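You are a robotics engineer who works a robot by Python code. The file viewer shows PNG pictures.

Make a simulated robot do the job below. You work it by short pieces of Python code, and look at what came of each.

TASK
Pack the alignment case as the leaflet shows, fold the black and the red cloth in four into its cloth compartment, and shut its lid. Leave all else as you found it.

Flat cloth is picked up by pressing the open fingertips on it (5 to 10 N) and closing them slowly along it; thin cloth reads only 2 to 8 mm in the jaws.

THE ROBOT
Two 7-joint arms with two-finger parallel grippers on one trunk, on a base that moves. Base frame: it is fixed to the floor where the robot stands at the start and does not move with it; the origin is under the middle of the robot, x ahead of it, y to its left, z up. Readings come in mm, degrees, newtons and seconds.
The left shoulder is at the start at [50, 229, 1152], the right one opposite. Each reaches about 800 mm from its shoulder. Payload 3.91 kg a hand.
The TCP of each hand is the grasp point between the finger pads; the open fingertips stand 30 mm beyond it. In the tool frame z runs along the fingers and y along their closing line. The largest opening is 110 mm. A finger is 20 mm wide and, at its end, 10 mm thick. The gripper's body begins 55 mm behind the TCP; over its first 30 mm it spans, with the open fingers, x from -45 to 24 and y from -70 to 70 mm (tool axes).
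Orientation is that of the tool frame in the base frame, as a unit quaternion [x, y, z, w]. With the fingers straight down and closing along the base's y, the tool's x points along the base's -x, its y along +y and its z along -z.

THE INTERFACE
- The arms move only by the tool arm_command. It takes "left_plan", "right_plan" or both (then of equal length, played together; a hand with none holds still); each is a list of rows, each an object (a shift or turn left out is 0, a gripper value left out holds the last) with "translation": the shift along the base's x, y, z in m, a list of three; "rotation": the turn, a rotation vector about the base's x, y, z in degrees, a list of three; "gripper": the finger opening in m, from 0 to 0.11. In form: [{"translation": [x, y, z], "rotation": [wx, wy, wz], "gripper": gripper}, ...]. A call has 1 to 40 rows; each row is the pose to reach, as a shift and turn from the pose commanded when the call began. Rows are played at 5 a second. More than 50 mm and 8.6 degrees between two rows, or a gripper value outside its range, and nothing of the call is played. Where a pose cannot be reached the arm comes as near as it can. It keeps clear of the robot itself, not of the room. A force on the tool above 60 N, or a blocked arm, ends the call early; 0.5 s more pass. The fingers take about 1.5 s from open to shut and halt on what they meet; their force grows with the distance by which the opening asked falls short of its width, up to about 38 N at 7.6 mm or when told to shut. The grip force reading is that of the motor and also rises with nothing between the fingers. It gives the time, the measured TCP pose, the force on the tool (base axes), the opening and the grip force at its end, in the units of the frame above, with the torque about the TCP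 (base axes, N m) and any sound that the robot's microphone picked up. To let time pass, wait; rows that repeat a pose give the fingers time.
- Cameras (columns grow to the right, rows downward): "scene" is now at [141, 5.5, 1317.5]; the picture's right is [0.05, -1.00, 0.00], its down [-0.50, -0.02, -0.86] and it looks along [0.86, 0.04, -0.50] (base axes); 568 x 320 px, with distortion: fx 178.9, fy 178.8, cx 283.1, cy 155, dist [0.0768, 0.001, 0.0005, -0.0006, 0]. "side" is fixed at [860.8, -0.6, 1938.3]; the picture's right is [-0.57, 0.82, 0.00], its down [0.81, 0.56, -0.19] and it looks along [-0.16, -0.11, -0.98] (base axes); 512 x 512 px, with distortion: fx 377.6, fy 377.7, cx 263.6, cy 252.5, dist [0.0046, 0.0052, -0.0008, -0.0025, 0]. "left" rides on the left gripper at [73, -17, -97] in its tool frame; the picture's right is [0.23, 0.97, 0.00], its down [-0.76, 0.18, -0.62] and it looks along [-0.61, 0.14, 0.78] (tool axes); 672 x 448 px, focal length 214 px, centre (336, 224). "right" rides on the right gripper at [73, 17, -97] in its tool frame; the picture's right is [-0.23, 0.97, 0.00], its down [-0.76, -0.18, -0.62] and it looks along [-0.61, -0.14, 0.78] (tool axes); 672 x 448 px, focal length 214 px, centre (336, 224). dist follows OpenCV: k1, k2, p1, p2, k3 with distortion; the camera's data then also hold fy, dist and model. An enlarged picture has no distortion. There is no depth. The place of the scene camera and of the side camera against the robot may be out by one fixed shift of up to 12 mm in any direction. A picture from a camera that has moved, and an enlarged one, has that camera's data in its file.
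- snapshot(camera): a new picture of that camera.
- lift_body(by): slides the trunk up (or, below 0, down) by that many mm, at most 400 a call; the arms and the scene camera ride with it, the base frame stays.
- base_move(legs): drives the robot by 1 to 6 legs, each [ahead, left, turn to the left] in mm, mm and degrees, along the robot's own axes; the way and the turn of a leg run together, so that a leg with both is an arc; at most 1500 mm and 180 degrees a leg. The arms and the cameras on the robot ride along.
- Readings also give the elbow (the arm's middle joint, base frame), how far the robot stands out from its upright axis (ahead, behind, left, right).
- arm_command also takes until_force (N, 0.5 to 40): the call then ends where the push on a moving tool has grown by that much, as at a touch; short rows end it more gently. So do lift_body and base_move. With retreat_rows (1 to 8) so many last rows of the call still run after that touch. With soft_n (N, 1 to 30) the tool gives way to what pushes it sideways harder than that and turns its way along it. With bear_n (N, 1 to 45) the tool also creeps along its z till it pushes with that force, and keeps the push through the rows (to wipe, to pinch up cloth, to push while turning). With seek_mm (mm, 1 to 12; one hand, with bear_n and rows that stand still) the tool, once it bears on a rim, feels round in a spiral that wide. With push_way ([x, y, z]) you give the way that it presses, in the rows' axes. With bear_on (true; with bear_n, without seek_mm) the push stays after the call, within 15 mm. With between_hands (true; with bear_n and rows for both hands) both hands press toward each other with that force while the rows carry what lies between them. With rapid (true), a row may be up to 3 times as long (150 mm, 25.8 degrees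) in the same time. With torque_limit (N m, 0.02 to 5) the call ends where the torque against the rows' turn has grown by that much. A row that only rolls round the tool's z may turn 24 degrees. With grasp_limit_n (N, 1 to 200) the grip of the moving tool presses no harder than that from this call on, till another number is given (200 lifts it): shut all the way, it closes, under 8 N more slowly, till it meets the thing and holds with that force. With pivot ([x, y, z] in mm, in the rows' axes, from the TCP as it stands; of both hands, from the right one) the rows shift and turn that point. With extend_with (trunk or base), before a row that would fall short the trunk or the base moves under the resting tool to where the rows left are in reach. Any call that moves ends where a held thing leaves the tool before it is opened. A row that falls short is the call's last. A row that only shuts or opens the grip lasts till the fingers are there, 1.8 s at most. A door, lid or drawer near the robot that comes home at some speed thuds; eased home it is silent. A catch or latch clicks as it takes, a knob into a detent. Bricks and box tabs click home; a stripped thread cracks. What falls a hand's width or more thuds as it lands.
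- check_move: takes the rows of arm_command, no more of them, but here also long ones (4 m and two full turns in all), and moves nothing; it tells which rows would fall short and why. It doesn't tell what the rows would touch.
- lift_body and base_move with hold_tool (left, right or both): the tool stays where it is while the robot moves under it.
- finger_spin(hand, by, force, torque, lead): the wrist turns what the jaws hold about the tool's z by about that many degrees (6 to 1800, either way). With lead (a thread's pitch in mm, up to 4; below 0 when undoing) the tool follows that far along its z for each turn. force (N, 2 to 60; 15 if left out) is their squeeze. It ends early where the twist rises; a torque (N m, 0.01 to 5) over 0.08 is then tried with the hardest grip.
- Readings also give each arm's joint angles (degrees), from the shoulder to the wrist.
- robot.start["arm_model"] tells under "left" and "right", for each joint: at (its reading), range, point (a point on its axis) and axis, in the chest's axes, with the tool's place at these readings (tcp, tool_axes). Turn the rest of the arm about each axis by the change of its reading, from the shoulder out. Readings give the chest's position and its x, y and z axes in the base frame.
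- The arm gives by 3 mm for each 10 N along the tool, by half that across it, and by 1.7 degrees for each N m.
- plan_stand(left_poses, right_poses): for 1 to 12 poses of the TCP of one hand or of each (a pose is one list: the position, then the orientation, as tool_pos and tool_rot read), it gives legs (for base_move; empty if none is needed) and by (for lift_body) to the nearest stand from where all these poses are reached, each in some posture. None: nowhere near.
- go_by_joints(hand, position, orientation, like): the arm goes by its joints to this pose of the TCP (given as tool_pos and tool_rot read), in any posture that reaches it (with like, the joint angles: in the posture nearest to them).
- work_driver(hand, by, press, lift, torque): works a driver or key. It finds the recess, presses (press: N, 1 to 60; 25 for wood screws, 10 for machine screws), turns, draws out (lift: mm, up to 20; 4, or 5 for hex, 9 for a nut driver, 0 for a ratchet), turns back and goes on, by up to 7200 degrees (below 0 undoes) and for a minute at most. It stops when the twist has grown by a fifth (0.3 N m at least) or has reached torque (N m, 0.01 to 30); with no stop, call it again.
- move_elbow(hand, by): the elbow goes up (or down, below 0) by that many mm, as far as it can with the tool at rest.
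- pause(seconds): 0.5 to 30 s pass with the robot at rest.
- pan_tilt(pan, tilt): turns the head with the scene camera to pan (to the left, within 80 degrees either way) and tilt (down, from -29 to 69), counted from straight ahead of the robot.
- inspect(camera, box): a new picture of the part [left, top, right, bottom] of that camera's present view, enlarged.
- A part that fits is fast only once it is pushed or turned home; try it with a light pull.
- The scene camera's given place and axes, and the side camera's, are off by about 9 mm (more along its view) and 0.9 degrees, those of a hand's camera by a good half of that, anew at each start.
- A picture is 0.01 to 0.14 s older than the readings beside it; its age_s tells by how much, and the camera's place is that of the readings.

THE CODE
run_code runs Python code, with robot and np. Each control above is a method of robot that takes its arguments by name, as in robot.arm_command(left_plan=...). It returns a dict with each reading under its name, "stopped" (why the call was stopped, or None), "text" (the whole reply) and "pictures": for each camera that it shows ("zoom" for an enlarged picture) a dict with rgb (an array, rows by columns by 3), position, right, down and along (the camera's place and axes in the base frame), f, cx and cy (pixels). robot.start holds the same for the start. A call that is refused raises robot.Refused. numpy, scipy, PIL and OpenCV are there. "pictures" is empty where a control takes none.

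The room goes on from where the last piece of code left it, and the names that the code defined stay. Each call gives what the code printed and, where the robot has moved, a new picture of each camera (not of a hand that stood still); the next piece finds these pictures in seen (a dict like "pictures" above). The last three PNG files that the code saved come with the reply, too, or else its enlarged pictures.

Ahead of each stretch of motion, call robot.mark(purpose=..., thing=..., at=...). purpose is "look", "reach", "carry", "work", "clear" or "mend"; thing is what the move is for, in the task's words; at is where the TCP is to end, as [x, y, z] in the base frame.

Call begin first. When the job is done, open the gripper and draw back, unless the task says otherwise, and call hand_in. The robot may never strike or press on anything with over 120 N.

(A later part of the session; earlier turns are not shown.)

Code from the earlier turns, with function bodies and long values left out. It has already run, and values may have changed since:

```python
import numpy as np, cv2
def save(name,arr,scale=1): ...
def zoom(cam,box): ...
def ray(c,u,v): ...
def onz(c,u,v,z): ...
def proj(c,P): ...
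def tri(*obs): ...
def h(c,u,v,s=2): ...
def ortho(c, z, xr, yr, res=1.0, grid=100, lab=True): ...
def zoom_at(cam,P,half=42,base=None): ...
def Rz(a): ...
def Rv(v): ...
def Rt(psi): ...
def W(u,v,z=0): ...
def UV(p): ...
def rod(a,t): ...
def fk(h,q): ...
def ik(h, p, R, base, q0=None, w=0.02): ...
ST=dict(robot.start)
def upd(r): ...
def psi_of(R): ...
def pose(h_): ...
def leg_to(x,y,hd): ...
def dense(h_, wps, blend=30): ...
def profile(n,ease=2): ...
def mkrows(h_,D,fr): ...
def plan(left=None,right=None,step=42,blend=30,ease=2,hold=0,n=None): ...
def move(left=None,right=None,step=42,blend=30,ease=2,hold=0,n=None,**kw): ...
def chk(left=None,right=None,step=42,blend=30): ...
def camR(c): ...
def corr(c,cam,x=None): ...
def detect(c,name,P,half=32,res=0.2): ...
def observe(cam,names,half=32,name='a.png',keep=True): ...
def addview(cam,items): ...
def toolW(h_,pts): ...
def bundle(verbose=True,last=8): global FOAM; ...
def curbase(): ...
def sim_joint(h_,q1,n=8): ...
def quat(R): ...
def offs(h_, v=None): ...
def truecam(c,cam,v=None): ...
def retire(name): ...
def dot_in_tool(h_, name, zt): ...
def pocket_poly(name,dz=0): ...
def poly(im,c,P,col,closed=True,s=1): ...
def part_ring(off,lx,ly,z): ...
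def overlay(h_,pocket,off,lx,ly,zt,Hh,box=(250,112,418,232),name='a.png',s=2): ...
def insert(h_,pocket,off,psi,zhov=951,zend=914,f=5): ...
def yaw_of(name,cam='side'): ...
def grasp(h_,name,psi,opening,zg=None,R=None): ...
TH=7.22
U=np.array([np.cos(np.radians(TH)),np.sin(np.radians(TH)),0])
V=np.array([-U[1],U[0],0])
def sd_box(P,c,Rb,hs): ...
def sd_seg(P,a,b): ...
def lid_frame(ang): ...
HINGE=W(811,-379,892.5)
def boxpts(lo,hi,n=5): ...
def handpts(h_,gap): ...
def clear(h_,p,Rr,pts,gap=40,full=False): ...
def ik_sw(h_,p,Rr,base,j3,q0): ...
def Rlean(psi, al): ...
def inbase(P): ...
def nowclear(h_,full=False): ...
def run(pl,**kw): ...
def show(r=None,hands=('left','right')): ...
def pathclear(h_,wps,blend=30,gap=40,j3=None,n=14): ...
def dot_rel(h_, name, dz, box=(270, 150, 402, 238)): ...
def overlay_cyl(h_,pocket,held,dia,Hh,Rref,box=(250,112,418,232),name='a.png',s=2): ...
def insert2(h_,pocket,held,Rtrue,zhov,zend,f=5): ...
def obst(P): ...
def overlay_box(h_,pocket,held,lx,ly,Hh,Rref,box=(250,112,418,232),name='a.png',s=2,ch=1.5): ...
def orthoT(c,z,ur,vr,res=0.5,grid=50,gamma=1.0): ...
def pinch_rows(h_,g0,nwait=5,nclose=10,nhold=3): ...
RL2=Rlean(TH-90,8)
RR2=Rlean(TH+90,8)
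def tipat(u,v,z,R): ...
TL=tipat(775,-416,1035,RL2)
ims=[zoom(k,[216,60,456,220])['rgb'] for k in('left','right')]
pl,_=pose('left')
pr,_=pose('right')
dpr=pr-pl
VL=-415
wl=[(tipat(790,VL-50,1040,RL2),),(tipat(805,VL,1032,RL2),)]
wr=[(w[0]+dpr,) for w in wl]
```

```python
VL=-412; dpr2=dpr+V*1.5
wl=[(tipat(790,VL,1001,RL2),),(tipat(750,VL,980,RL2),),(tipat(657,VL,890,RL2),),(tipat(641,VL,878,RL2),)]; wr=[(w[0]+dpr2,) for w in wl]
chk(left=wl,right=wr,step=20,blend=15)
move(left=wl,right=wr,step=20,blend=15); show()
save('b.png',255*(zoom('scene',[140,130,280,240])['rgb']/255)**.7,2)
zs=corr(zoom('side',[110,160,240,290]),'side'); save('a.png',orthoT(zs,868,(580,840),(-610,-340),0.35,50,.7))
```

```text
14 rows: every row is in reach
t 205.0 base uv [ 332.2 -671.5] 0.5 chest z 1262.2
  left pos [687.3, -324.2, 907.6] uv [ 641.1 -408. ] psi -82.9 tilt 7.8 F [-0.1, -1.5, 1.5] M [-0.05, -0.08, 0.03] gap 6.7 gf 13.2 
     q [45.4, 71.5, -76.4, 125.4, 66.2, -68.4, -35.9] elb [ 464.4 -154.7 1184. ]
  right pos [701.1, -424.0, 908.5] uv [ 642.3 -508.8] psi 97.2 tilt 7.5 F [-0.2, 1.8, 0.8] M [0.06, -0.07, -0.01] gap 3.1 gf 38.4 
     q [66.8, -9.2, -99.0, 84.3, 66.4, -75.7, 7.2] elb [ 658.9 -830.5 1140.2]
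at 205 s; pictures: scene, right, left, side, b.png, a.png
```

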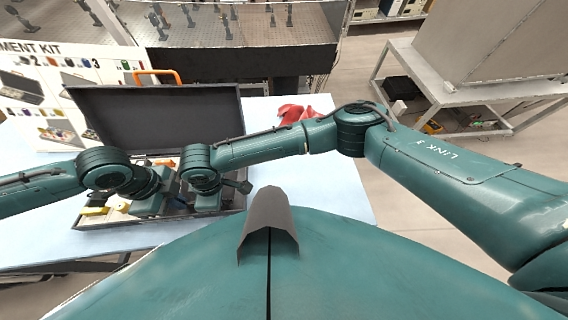

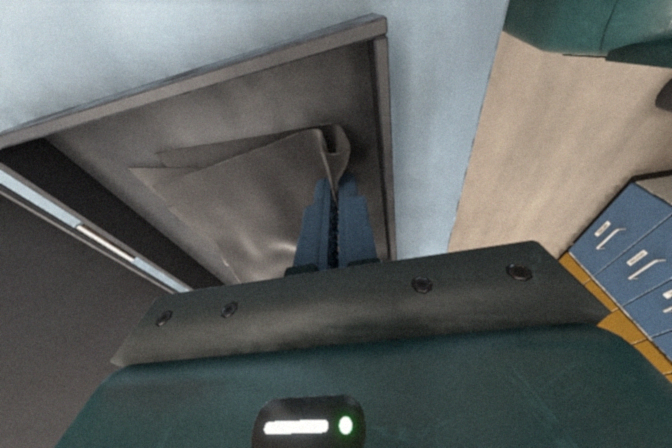

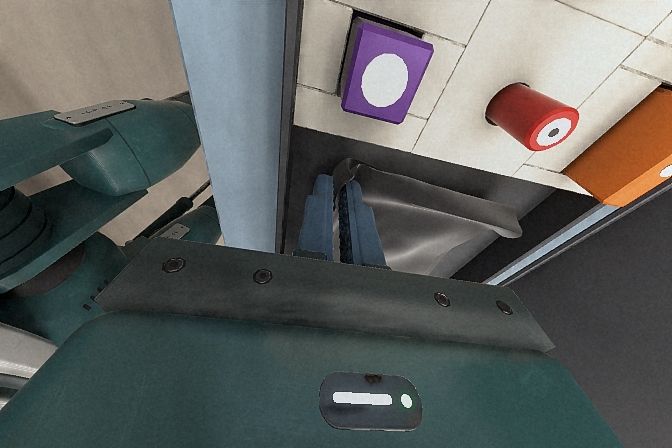

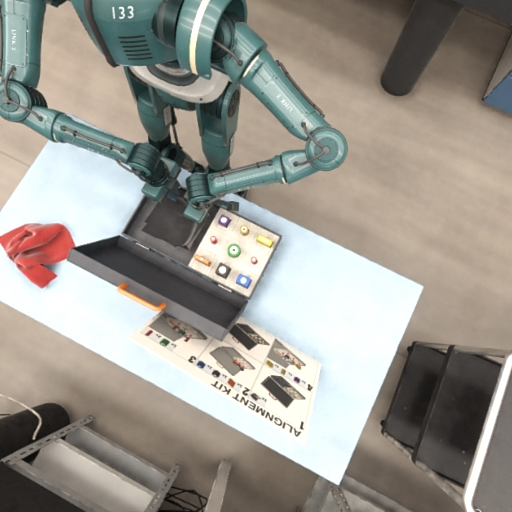

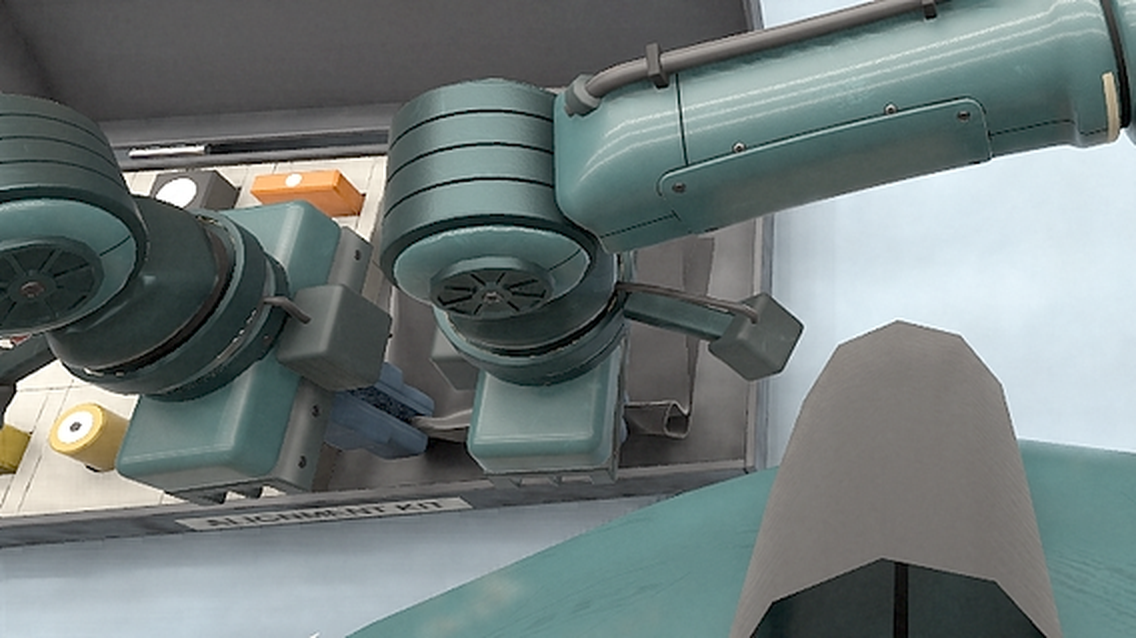

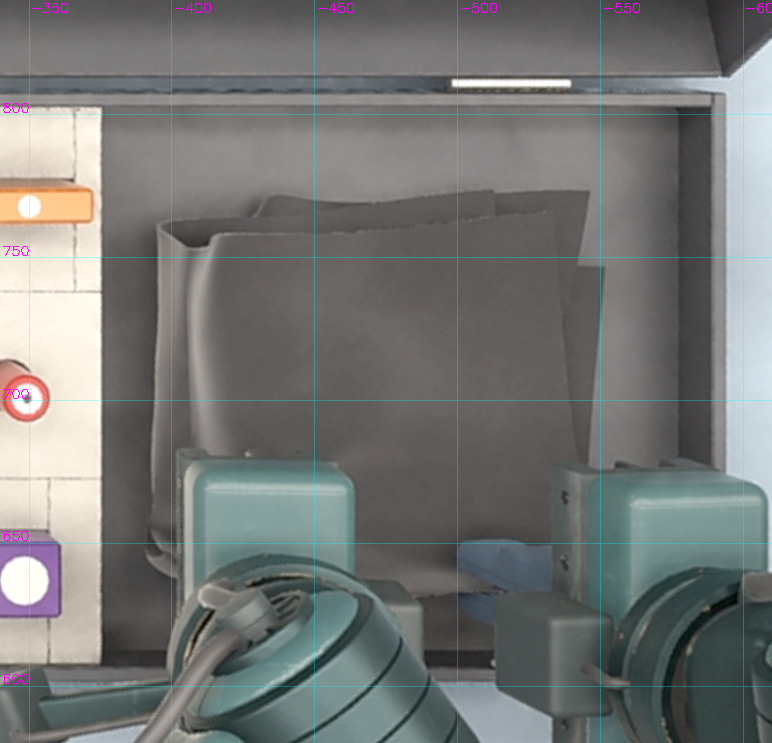

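```python
pl,_=pose('left'); pr,_=pose('right')
robot.mark(purpose='clear',thing='black cloth',at=[float(x) for x in W(640,-430,1010)])
move(left=[(None,None,22)],right=[(None,None,22)],n=1)
wl=[(pl+W(-4,0,12),None,24),(pl+W(-20,0,24),None,28),(pl+W(-22,0,60),None,34),(W(680,-520,1040),Rt(TH-90),44)]
wr=[(pr+W(-4,0,12),None,24),(pr+W(-20,0,24),None,28),(pr+W(-22,-3,60),None,34),(W(690,-760,1040),Rt(TH+60),44)]
move(left=[w for w in wl[:3]],right=[w for w in wr[:3]],step=14,blend=8)
chk(left=wl[3:],right=wr[3:]); move(left=wl[3:],right=wr[3:]); show()
zs=corr(zoom('side',[110,160,240,290]),'side'); save('a.png',orthoT(zs,868,(580,840),(-610,-340),0.35,50,.7))
cl=corr(zoom('left',[60,0,612,368]),'left'); save('b.png',orthoT(cl,868,(580,840),(-610,-340),0.35,50,.7))
```

```text
9 rows: every row is in reach
t 210.3 base uv [ 332.2 -671.5] 0.5 chest z 1262.3
  left pos [739.9, -430.1, 1040.3] uv [ 680.  -519.7] psi -82.8 tilt 0.4 F [-0.7, -0.1, 0.0] M [0.01, -0.07, 0.02] gap 42.3 gf 0.2 
     q [66.5, 45.1, -70.8, 126.4, 77.9, -100.9, -13.0] elb [ 594.2 -235.5 1176.2]
  right pos [780.2, -667.1, 1039.8] uv [ 690.2 -759.9] psi 66.9 tilt 0.2 F [-0.8, 0.2, 0.0] M [-0.03, -0.1, 0.0] gap 44.0 gf 0.1 
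     q [79.5, 34.1, -85.2, 120.1, 81.8, -93.4, 25.9] elb [  647.5 -1056.8  1215. ]
at 210 s; pictures: scene, right, left, side, a.png, b.png
```

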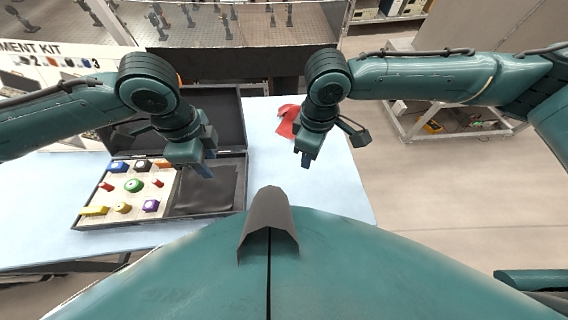

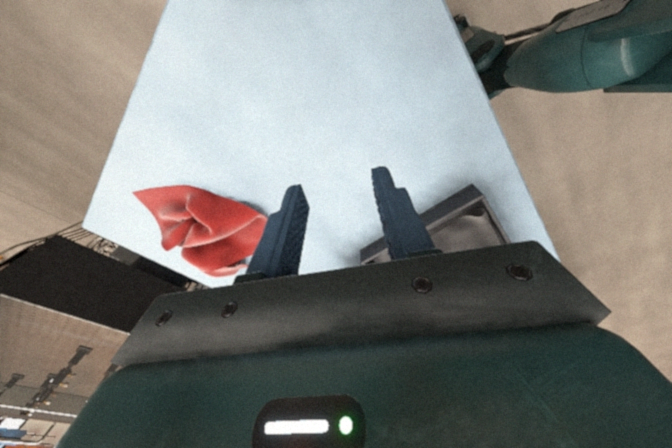

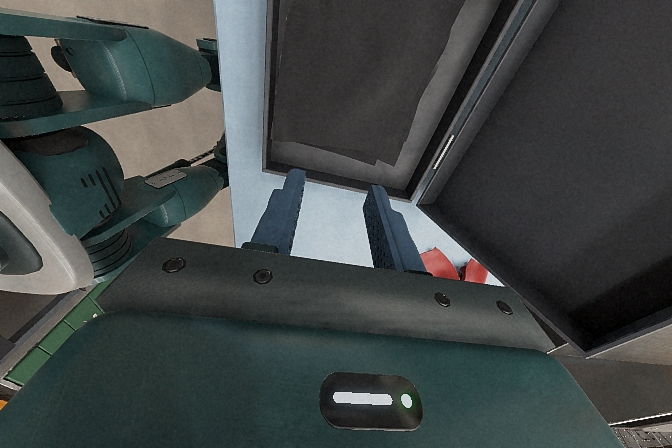

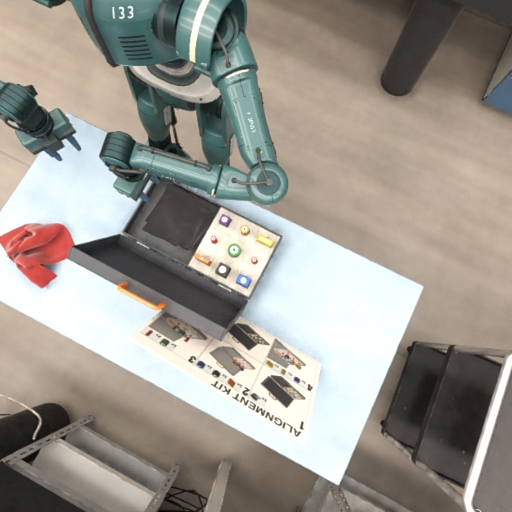

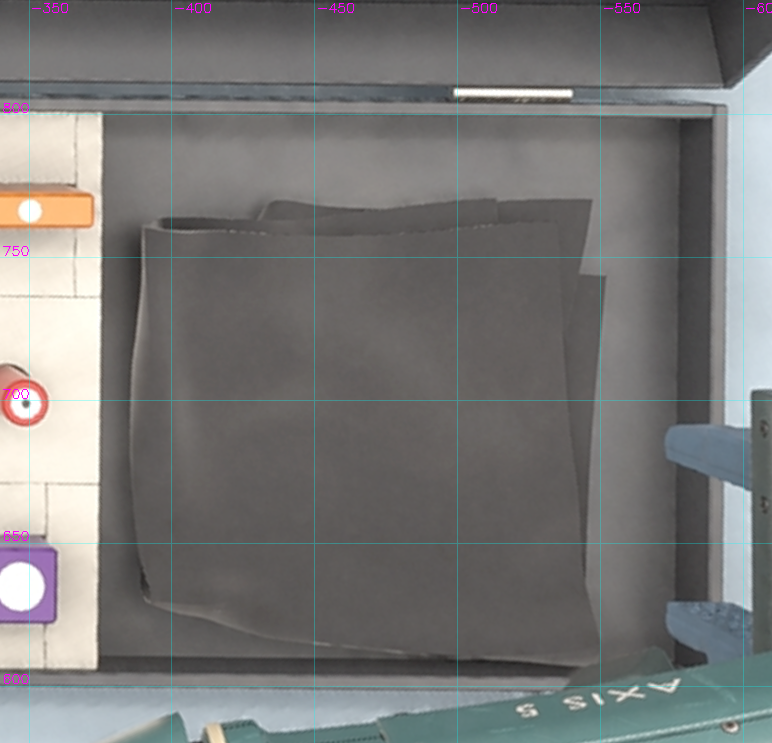

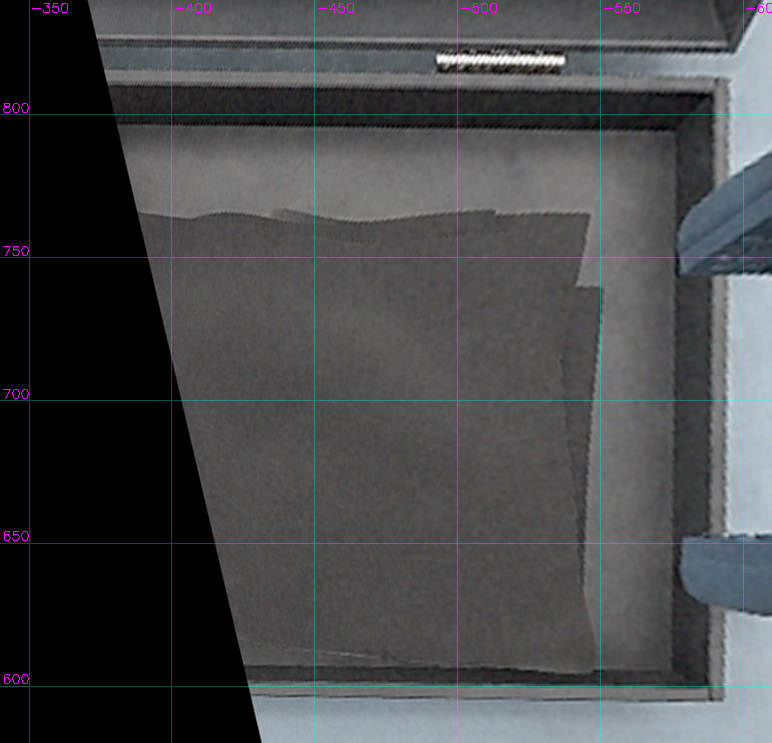

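```python
HINGE=HINGE-3*U
RS=corr(zoom('side',[0,205,100,305]),'side'); RC=corr(zoom('scene',[262,92,342,152]),'scene')
cr=corr(zoom('right',[110,160,300,287]),'right')
save('a.png',np.hstack([orthoT(RS,861,(840,1070),(-930,-660),0.4,20),orthoT(cr,861,(840,1070),(-930,-660),0.4,20)]))
save('b.png',cr['rgb'],2)
for bu,bv in((380,-690),(385,-720)):
  b=W(bu,bv); base=(b[0],b[1],TH,1262); print(bu,bv)
  for nm,h_,p,Rr in[('D','left',W(907,-714,888),Rt(TH-33)),('C','right',W(967,-874,888),Rt(TH+57)),('Dup','left',W(900,-672,1200),Rt(TH)),('Cup','right',W(900,-880,1200),Rt(TH)),('Dend','left',W(635,-672,892),Rt(TH)),('Cend','right',W(635,-880,892),Rt(TH)),
     ('f1n','left',W(645,-850,1036),Rt(TH-180)),('f1f','right',W(895,-692,896),Rt(TH)),('box','right',W(800,-513,1065),RR2),('box2','right',W(645,-510,915),RR2),('boxL','left',W(645,-410,915),RL2)]:
    q,e,pts=ik_sw(h_,p,Rr,base,-80,ST[h_+'_joint angles']); print('  ',nm,round(e),q,clear(h_,p,Rr,pts,36))
```

```text
380 -690
   D 0 [ 64.3  -2.3 -80.   49.7  63.4 -81.5  18.7] {'finger-table': 0, 'fore-lid': 33, 'body-lid': 65}
   C 0 [ 66.9  19.8 -80.   50.2  72.  -77.6 -26.6] {'finger-table': 0, 'body-table': 85, 'cam-table': 118}
   Dup 0 [  99.3    9.   -80.    67.    94.2 -104.1   59.3] {'finger-lid': 108, 'body-lid': 179, 'finger-handle': 219}
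   Cup 0 [  98.8   34.9  -80.    81.4   95.1 -105.9   47.8] {'finger-lid': 279, 'body-lid': 287, 'finger-table': 312}
   Dend 0 [  38.    19.4  -80.   118.8   42.  -103.1   89.1] {'finger-table': 4, 'body-table': 89, 'cam-table': 122}
   Cend 0 [ 39.6  56.5 -80.  133.9  47.8 -85.4  76.7] {'finger-table': 4, 'body-table': 89, 'cam-table': 122}
   f1n 0 [  65.7  -16.   -80.    93.8   66.8 -107.2  -75.8] {'finger-table': 148, 'fore-lid': 160, 'fore-handle': 214}
   f1f 0 [ 63.8   4.8 -80.   60.7  63.6 -83.6  55.1] {'finger-table': 8, 'body-lid': 37, 'wrist-lid': 55}
   box 0 [ 80.8 -13.4 -80.   67.2  78.5 -89.7 -10.9] {'finger-lid': 38, 'body-lid': 46, 'body-handle': 86}
   box2 0 [ 41.6 -12.9 -80.   88.   40.3 -96.7  -0.4] {'finger-table': 26, 'body-table': 108, 'body-lid': 115}
   boxL 0 [ 44.1  80.8 -80.  133.4  64.2 -63.4 -34.5] {'finger-table': 26, 'body-table': 108, 'body-lid': 115}
385 -720
   D 0 [ 63.5   4.2 -80.   57.7  63.5 -82.4  20. ] {'finger-table': 0, 'fore-lid': 30, 'body-lid': 65}
   C 0 [ 66.7  17.1 -80.   51.   70.8 -78.2 -23.1] {'finger-table': 0, 'body-table': 85, 'cam-table': 118}
   Dup 0 [  99.2   14.6  -80.    72.7   95.  -104.3   59.5] {'finger-lid': 108, 'body-lid': 179, 'finger-handle': 219}
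   Cup 0 [  98.9   31.5  -80.    81.8   95.6 -105.5   51.7] {'finger-lid': 279, 'body-lid': 287, 'finger-table': 312}
   Dend 0 [  37.6   25.4  -80.   123.5   42.3 -101.7   88.5] {'finger-table': 4, 'body-table': 89, 'cam-table': 122}
   Cend 0 [ 38.7  49.9 -80.  133.5  46.  -89.9  80.6] {'finger-table': 4, 'body-table': 89, 'cam-table': 122}
   f1n 0 [  65.3  -11.   -80.   101.4   68.  -108.2  -73.4] {'fore-lid': 148, 'finger-table': 148, 'fore-handle': 205}
   f1f 0 [ 63.8  -0.1 -80.   56.8  62.7 -83.7  56.1] {'finger-table': 8, 'body-lid': 37, 'wrist-lid': 55}
   box 0 [ 81.3 -19.5 -80.   59.8  78.  -89.  -12.1] {'finger-lid': 38, 'body-lid': 46, 'body-handle': 86}
   box2 0 [ 41.  -18.6 -80.   81.1  38.6 -95.7  -1.2] {'finger-table': 26, 'body-table': 108, 'body-lid': 115}
   boxL 0 [ 43.2  86.3 -80.  132.1  67.2 -59.5 -40.9] {'finger-table': 26, 'body-table': 108, 'body-lid': 115}
at 210 s; pictures: a.png, b.png
```

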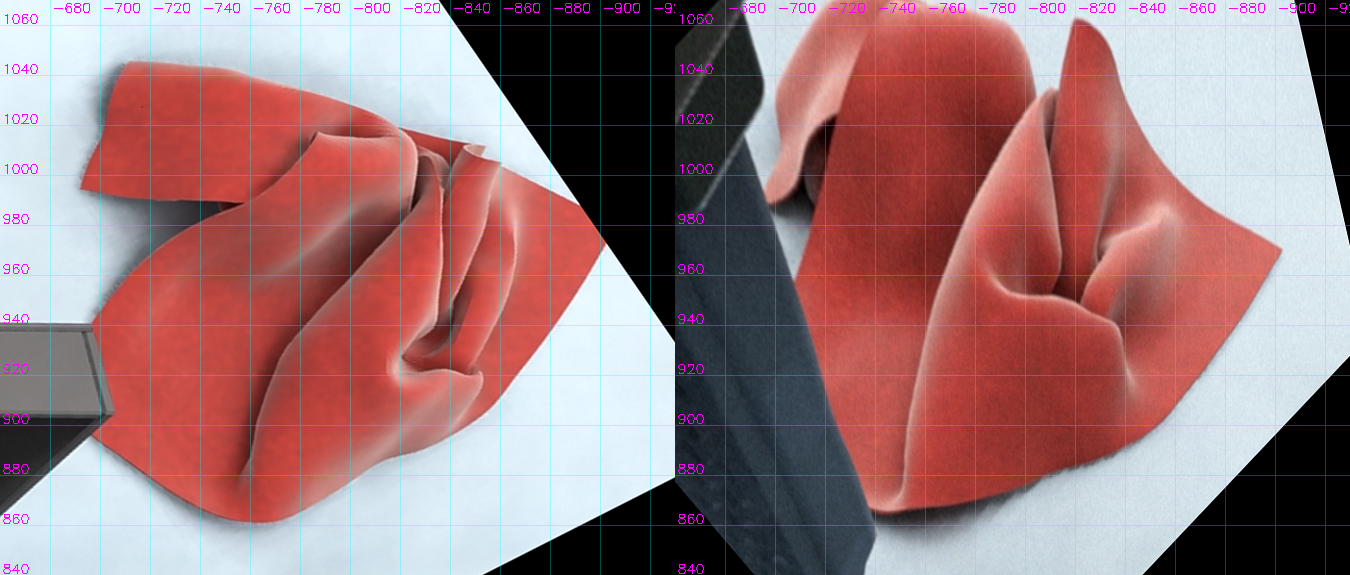

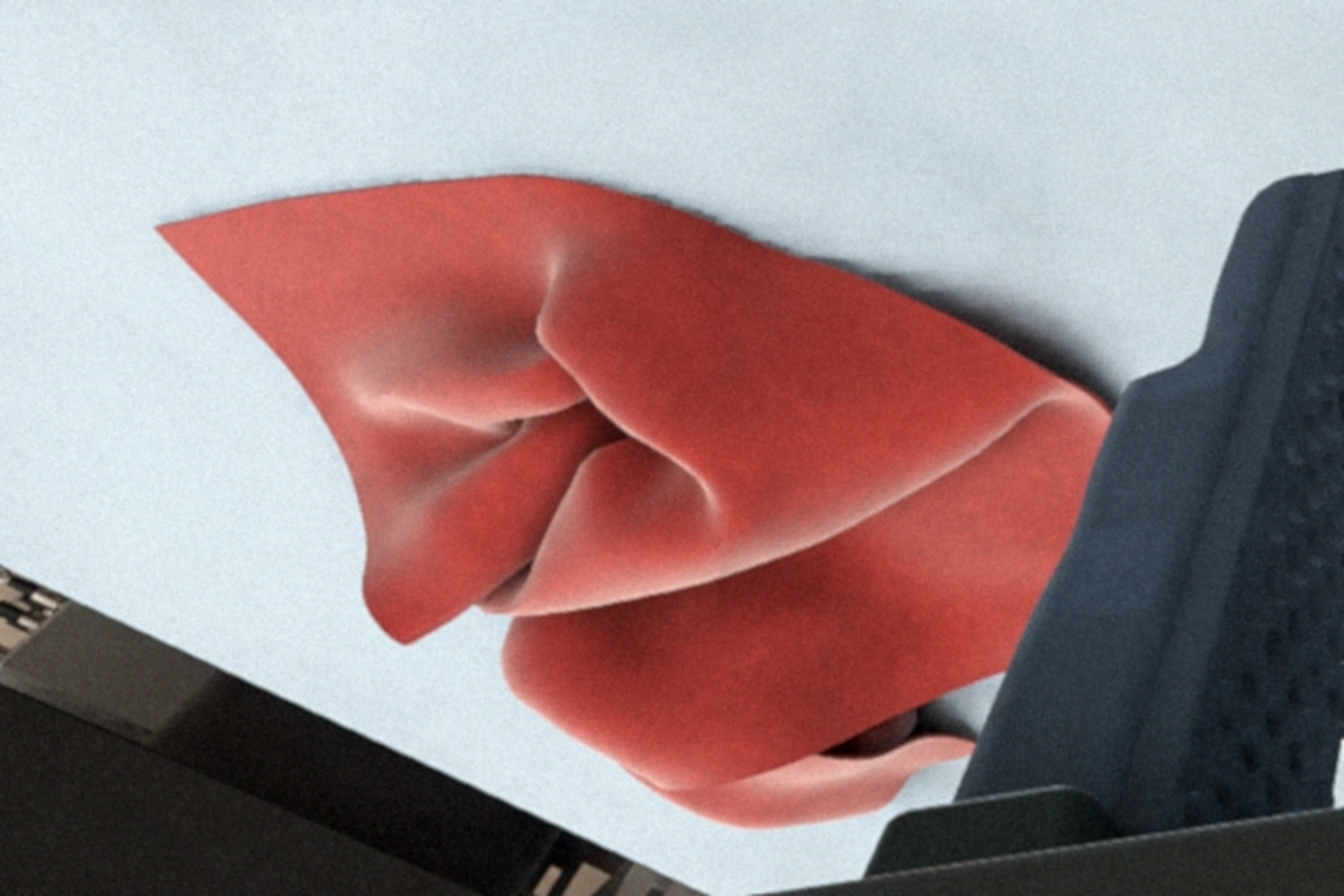

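```python
def handsdist(pl_,gap=44):
    pA,RA=pose('left'); pB,RB=pose('right'); md=1e9
    for a,b in zip(pl_['left_plan'],pl_['right_plan']):
        A=pA+np.array(a['translation'])*1000+np.vstack(list(handpts('left',gap).values()))@(Rv(a['rotation'])@RA).T
        B=pB+np.array(b['translation'])*1000+np.vstack(list(handpts('right',gap).values()))@(Rv(b['rotation'])@RB).T
        md=min(md,np.linalg.norm(A[:,None]-B[None],axis=2).min())
    return md
robot.mark(purpose='reach',thing='red cloth',at=[float(x) for x in W(907,-714,890)])
b=W(378,-692); r=upd(robot.base_move(legs=[leg_to(b[0],b[1],TH)])); print(r['stopped']); show()
wl=[(W(790,-690,1010),TH-55,38),(W(903,-714,975),TH-33,36),(W(905,-714,940),TH-33,36)]; wr=[(W(860,-860,1010),TH+57,38),(W(955,-878,975),TH+57,36),(W(957,-878,940),TH+57,36)]
pl_=plan(wl,wr); print(robot.check_move(**pl_)['text'],handsdist(pl_)); pathclear('left',wl,30,38,n=7)
```

```text
stopped in leg 1: the robot was blocked (the scanner: something stands in the base's way); the commanded pose is now the measured one
t 213.2 base uv [ 362.1 -686.7] 0.1 chest z 1262.3
  left pos [773.0, -442.1, 1040.4] uv [ 711.3 -535.7] psi -83.1 tilt 0.4 F [-0.6, 0.0, 0.0] M [0.0, -0.07, 0.01] gap 42.3 gf 0.0 
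     q [66.5, 45.1, -70.8, 126.4, 77.9, -101.0, -13.0] elb [ 627.5 -251.  1176.1]
  right pos [812.0, -679.6, 1039.8] uv [ 720.1 -776.3] psi 66.7 tilt 0.1 F [-0.1, -0.2, 0.1] M [0.03, -0.01, 0.0] gap 44.0 gf 0.1 
     q [79.4, 34.3, -85.2, 120.2, 81.7, -93.3, 25.8] elb [  675.6 -1073.4  1215. ]
every row is in reach 41.80126858835513
    [ 711.3 -535.7 1040.4] 0 [  67.   45.  -71.  126.   78. -101.  -13.] {'finger-lid': 107, 'body-lid': 110, 'body-handle': 152}
    [ 734.9 -582.  1031.3] 0 [  65.   34.  -71.  118.   74. -103.   -1.] {'finger-lid': 81, 'body-lid': 82, 'flange-lid': 129}
    [ 758.5 -628.3 1022.2] 0 [  65.   24.  -71.  108.   70. -104.    8.] {'finger-lid': 66, 'body-lid': 66, 'flange-lid': 110}
    [ 782.7 -674.1 1012.9] 0 [  65.   15.  -71.   97.   66. -104.   17.] {'body-lid': 63, 'finger-lid': 75, 'flange-lid': 106}
    [ 826.4 -697.7  998.7] 0 [  66.    8.  -71.   82.   64. -101.   20.] {'body-lid': 52, 'finger-lid': 83, 'flange-lid': 90}
    [ 880.9 -709.3  981.9] 0 [ 68.   1. -71.  63.  62. -96.  19.] {'body-lid': 54, 'fore-lid': 76, 'flange-lid': 81}
    [ 905. -714.  940.] 0 [ 66.  -4. -71.  49.  59. -89.  16.] {'finger-table': 52, 'fore-lid': 54, 'body-lid': 58}
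at 213 s; pictures: scene, right, left, side
```

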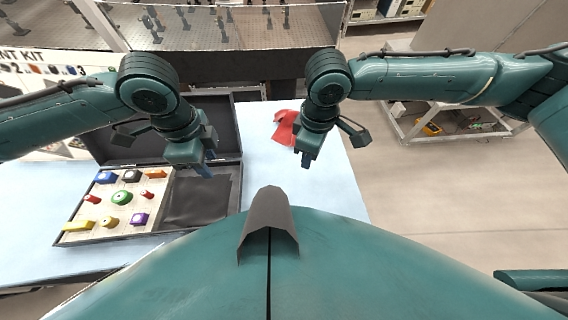

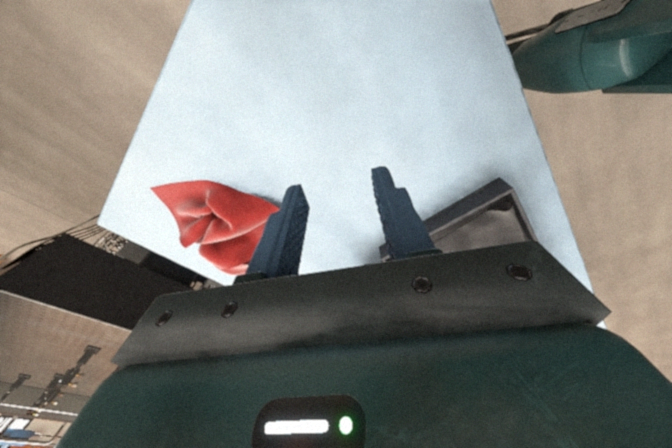

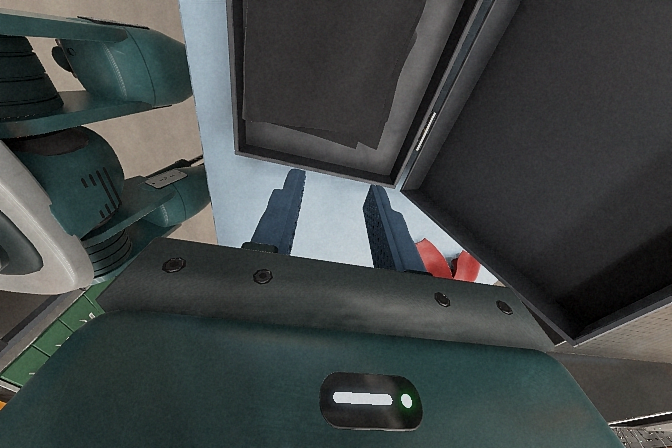

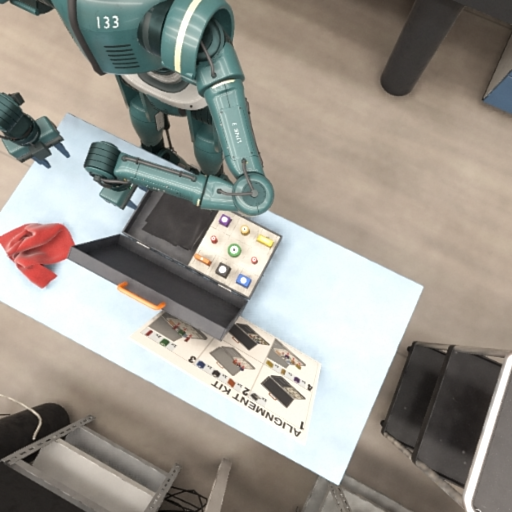

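```python
run(pl_); show(); print(nowclear('left'))
cl=corr(zoom('left',[136,20,536,287]),'left'); cr=corr(zoom('right',[136,20,536,287]),'right')
save('a.png',np.hstack([orthoT(cl,862,(840,980),(-790,-650),0.2,10),orthoT(cr,860,(880,1020),(-940,-800),0.2,10)]))
save('b.png',np.hstack([cl['rgb'],cr['rgb']]))
```

```text
t 215.8 base uv [ 362.1 -686.7] 0.1 chest z 1261.3
  left pos [987.7, -594.5, 939.7] uv [ 905.2 -713.9] psi -25.7 tilt 0.1 F [-0.8, -0.2, -0.2] M [0.02, -0.09, 0.02] gap 36.1 gf 0.0 
     q [67.5, -3.5, -73.4, 49.4, 61.6, -88.1, 17.1] elb [ 699.3 -494.8 1149.2]
  right pos [1059.8, -750.6, 939.0] uv [ 957.1 -877.8] psi 64.4 tilt 0.0 F [-0.4, -0.3, 0.2] M [0.04, -0.05, 0.0] gap 35.0 gf 0.0 
     q [74.4, 22.6, -85.7, 53.9, 79.3, -80.2, -25.4] elb [  695.7 -1016.5  1184. ]
{'finger-table': 52, 'fore-lid': 53, 'body-lid': 57}
at 216 s; pictures: scene, right, left, side, a.png, b.png
```

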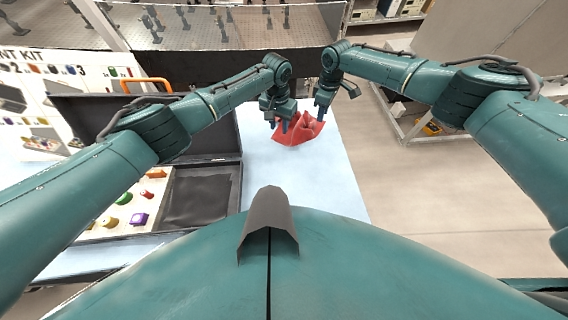

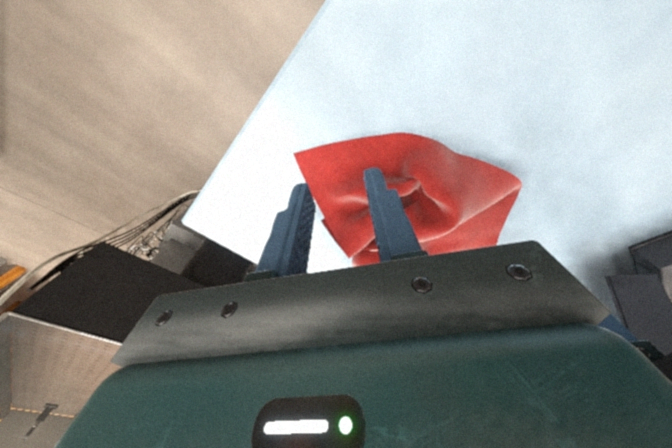

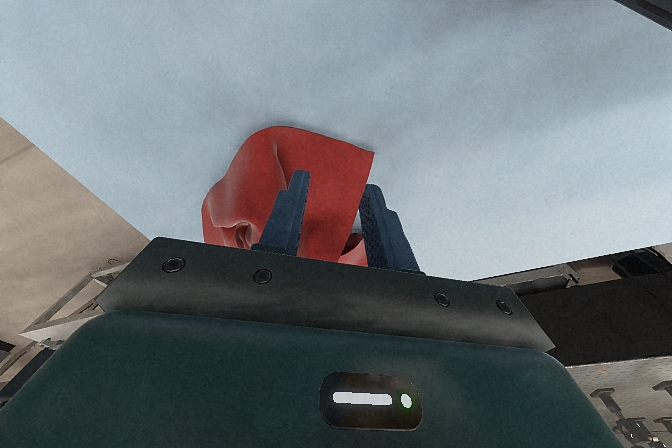

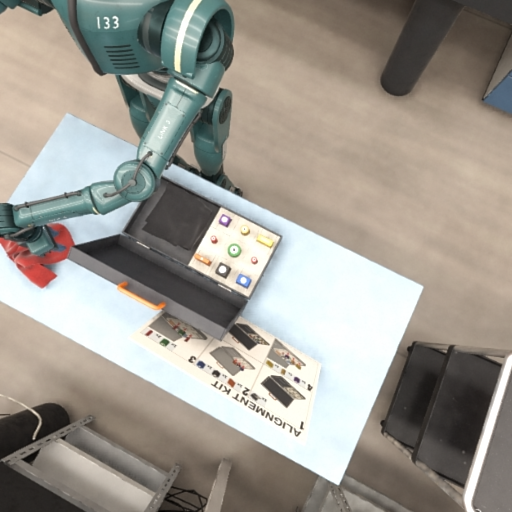

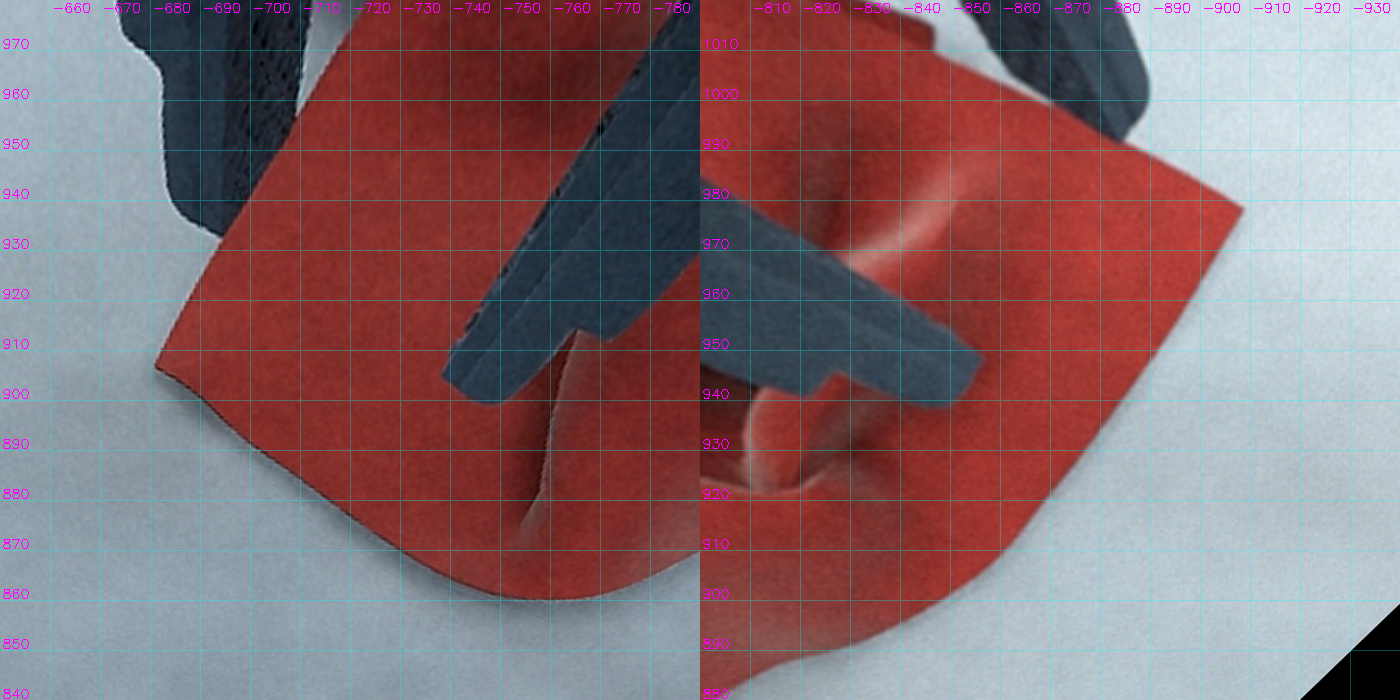

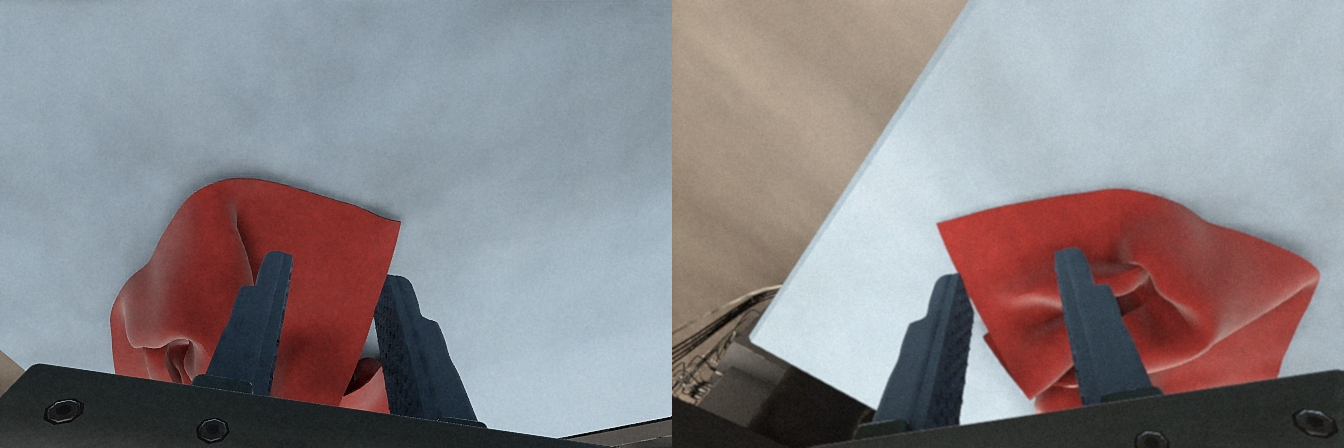

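```python
move(left=[(W(902,-712.5,910),TH-35,36),(W(902,-712.5,894),TH-35,36)],right=[(W(960.7,-878.8,910),TH+58,36),(W(960.7,-878.8,894),TH+58,36)],step=16); show()
robot.mark(purpose='work',thing='red cloth',at=[float(x) for x in W(902,-712.5,888)])
r=run({'left_plan':pinch_rows('left',36,5,8),'right_plan':pinch_rows('right',36,5,8)},bear_n=7); show()
ims=[zoom(k,[236,110,436,243])['rgb'] for k in('left','right')]; save('a.png',255*(np.hstack(ims)/255)**.8)
```

```text
t 217.1 base uv [ 362.1 -686.7] 0.1 chest z 1262.4
  left pos [984.6, -593.8, 893.9] uv [ 902.2 -712.8] psi -28.0 tilt 0.2 F [-0.6, 0.2, 0.2] M [-0.02, -0.07, 0.01] gap 36.1 gf 0.1 
     q [64.6, -5.2, -76.7, 43.8, 61.7, -82.1, 12.7] elb [ 692.1 -505.  1134.8]
  right pos [1063.6, -750.9, 895.2] uv [ 960.8 -878.6] psi 65.1 tilt 0.1 F [-0.5, -0.5, 0.0] M [0.08, -0.06, 0.0] gap 35.0 gf 0.1 
     q [70.5, 18.7, -85.8, 45.7, 78.0, -75.7, -30.1] elb [ 695.4 -996.4 1163. ]
t 226.2 base uv [ 362.1 -686.7] 0.1 chest z 1262.3
  left pos [984.2, -594.9, 890.8] uv [ 901.6 -713.9] psi -28.2 tilt 0.3 F [-0.2, -0.6, 6.1] M [-0.01, -0.07, 0.02] gap 3.1 gf 4.4 
     q [64.3, -5.7, -76.7, 42.9, 61.0, -81.5, 12.4] elb [ 690.7 -507.9 1133.1]
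  right pos [1063.2, -750.7, 889.8] uv [ 960.4 -878.4] psi 64.9 tilt 0.4 F [-1.6, 0.3, 7.7] M [0.03, 0.01, -0.01] gap 2.8 gf 8.8 
     q [69.7, 18.1, -85.1, 44.1, 77.8, -75.1, -30.9] elb [ 694.7 -992.3 1160.2]
at 226 s; pictures: scene, right, left, side, a.png
```

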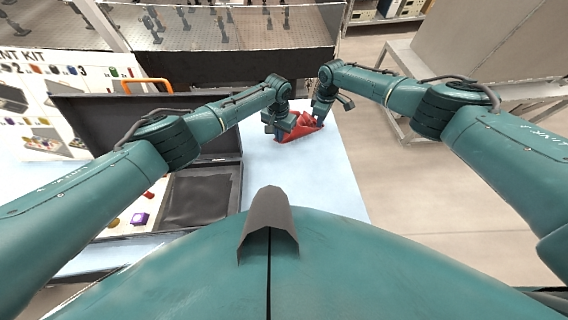

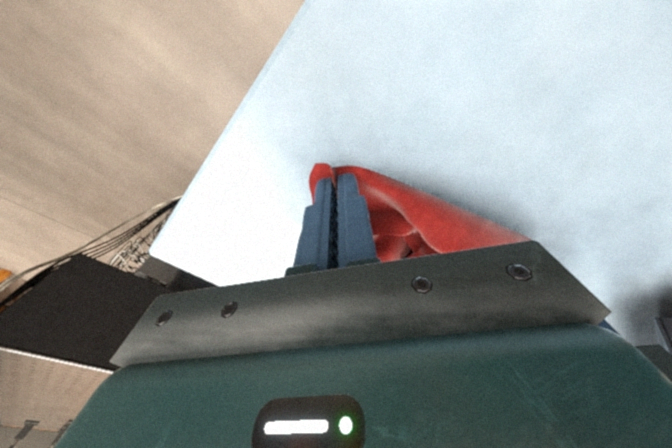

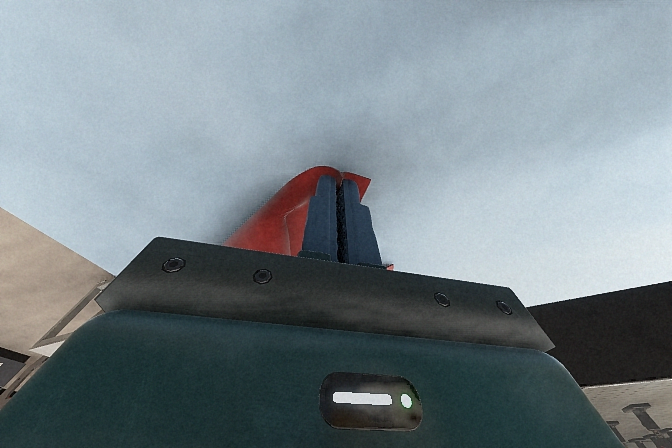

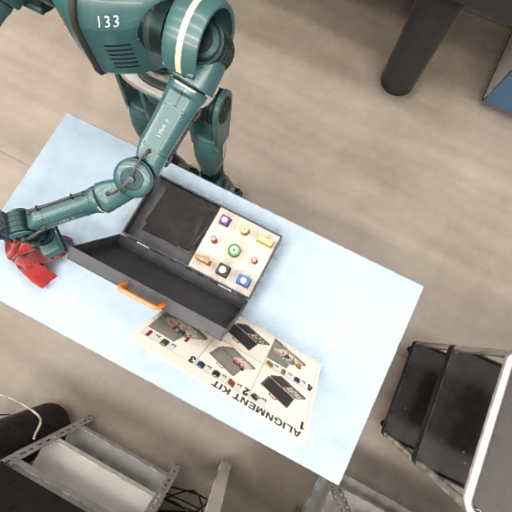

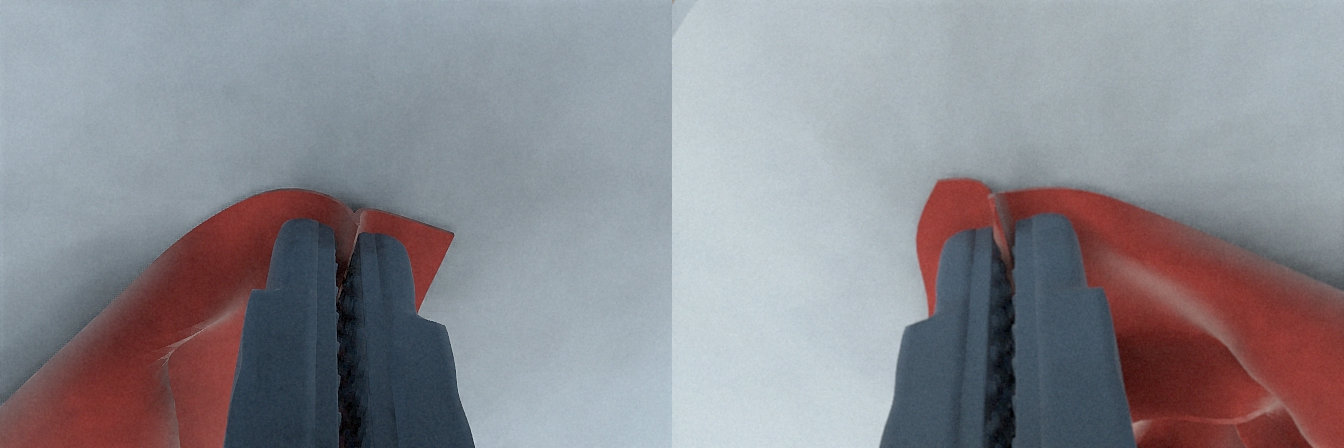

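```python
r=move(left=[(None,None,0)],right=[(None,None,0)],n=1,grasp_limit_n=35); show()
```

```text
t 226.5 base uv [ 362.1 -686.7] 0.1 chest z 1262.3
  left pos [984.2, -594.8, 890.8] uv [ 901.6 -713.8] psi -28.1 tilt 0.3 F [-0.3, -0.7, 5.6] M [-0.03, -0.07, 0.02] gap 3.1 gf 4.4 
     q [64.3, -5.7, -76.7, 43.0, 61.0, -81.6, 12.4] elb [ 690.7 -507.9 1133.1]
  right pos [1063.2, -750.7, 889.8] uv [ 960.4 -878.4] psi 64.8 tilt 0.4 F [-1.9, 0.3, 8.7] M [0.02, 0.05, -0.01] gap 2.8 gf 8.9 
     q [69.7, 18.0, -85.1, 44.0, 77.8, -75.1, -30.9] elb [ 694.7 -992.3 1160.2]
at 227 s; pictures: scene, side
```

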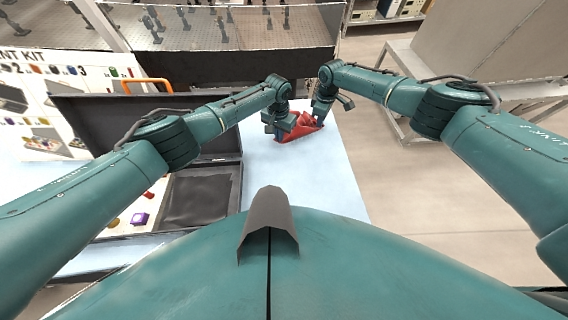

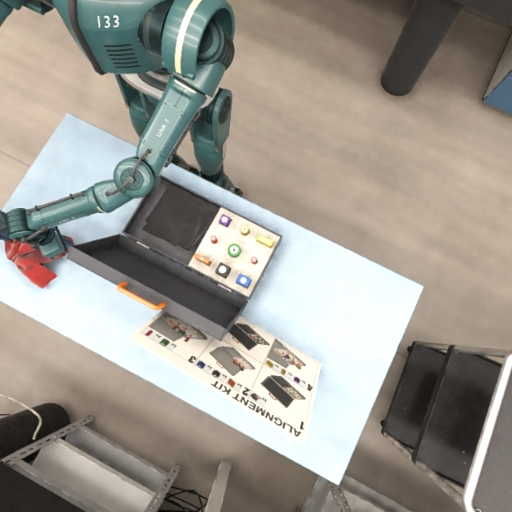

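```python
robot.mark(purpose='mend',thing='red cloth',at=[float(x) for x in W(902,-713,890)])
rows=[{'gripper':0.008},{'gripper':0.0},{'gripper':0.0}]
r=run({'left_plan':rows,'right_plan':rows},grasp_limit_n=200); show()
ims=[zoom(k,[236,110,436,243])['rgb'] for k in('left','right')]; save('a.png',255*(np.hstack(ims)/255)**.8)
```

```text
t 228.1 base uv [ 362.1 -686.7] 0.1 chest z 1262.5
  left pos [985.0, -595.4, 891.1] uv [ 902.4 -714.5] psi -28.1 tilt 0.3 F [-0.3, -0.2, 2.1] M [-0.01, -0.08, 0.01] gap 2.2 gf 31.0 
     q [64.4, -5.8, -76.7, 42.9, 60.9, -81.6, 12.5] elb [ 690.8 -507.8 1134.1]
  right pos [1064.0, -750.2, 889.7] uv [ 961.3 -878. ] psi 64.8 tilt 0.3 F [-0.3, 0.1, 1.7] M [0.05, -0.02, -0.01] gap 2.5 gf 29.2 
     q [69.8, 18.0, -85.0, 44.0, 77.8, -75.4, -30.9] elb [ 694.7 -992.3 1160.2]
at 228 s; pictures: scene, side, a.png
```

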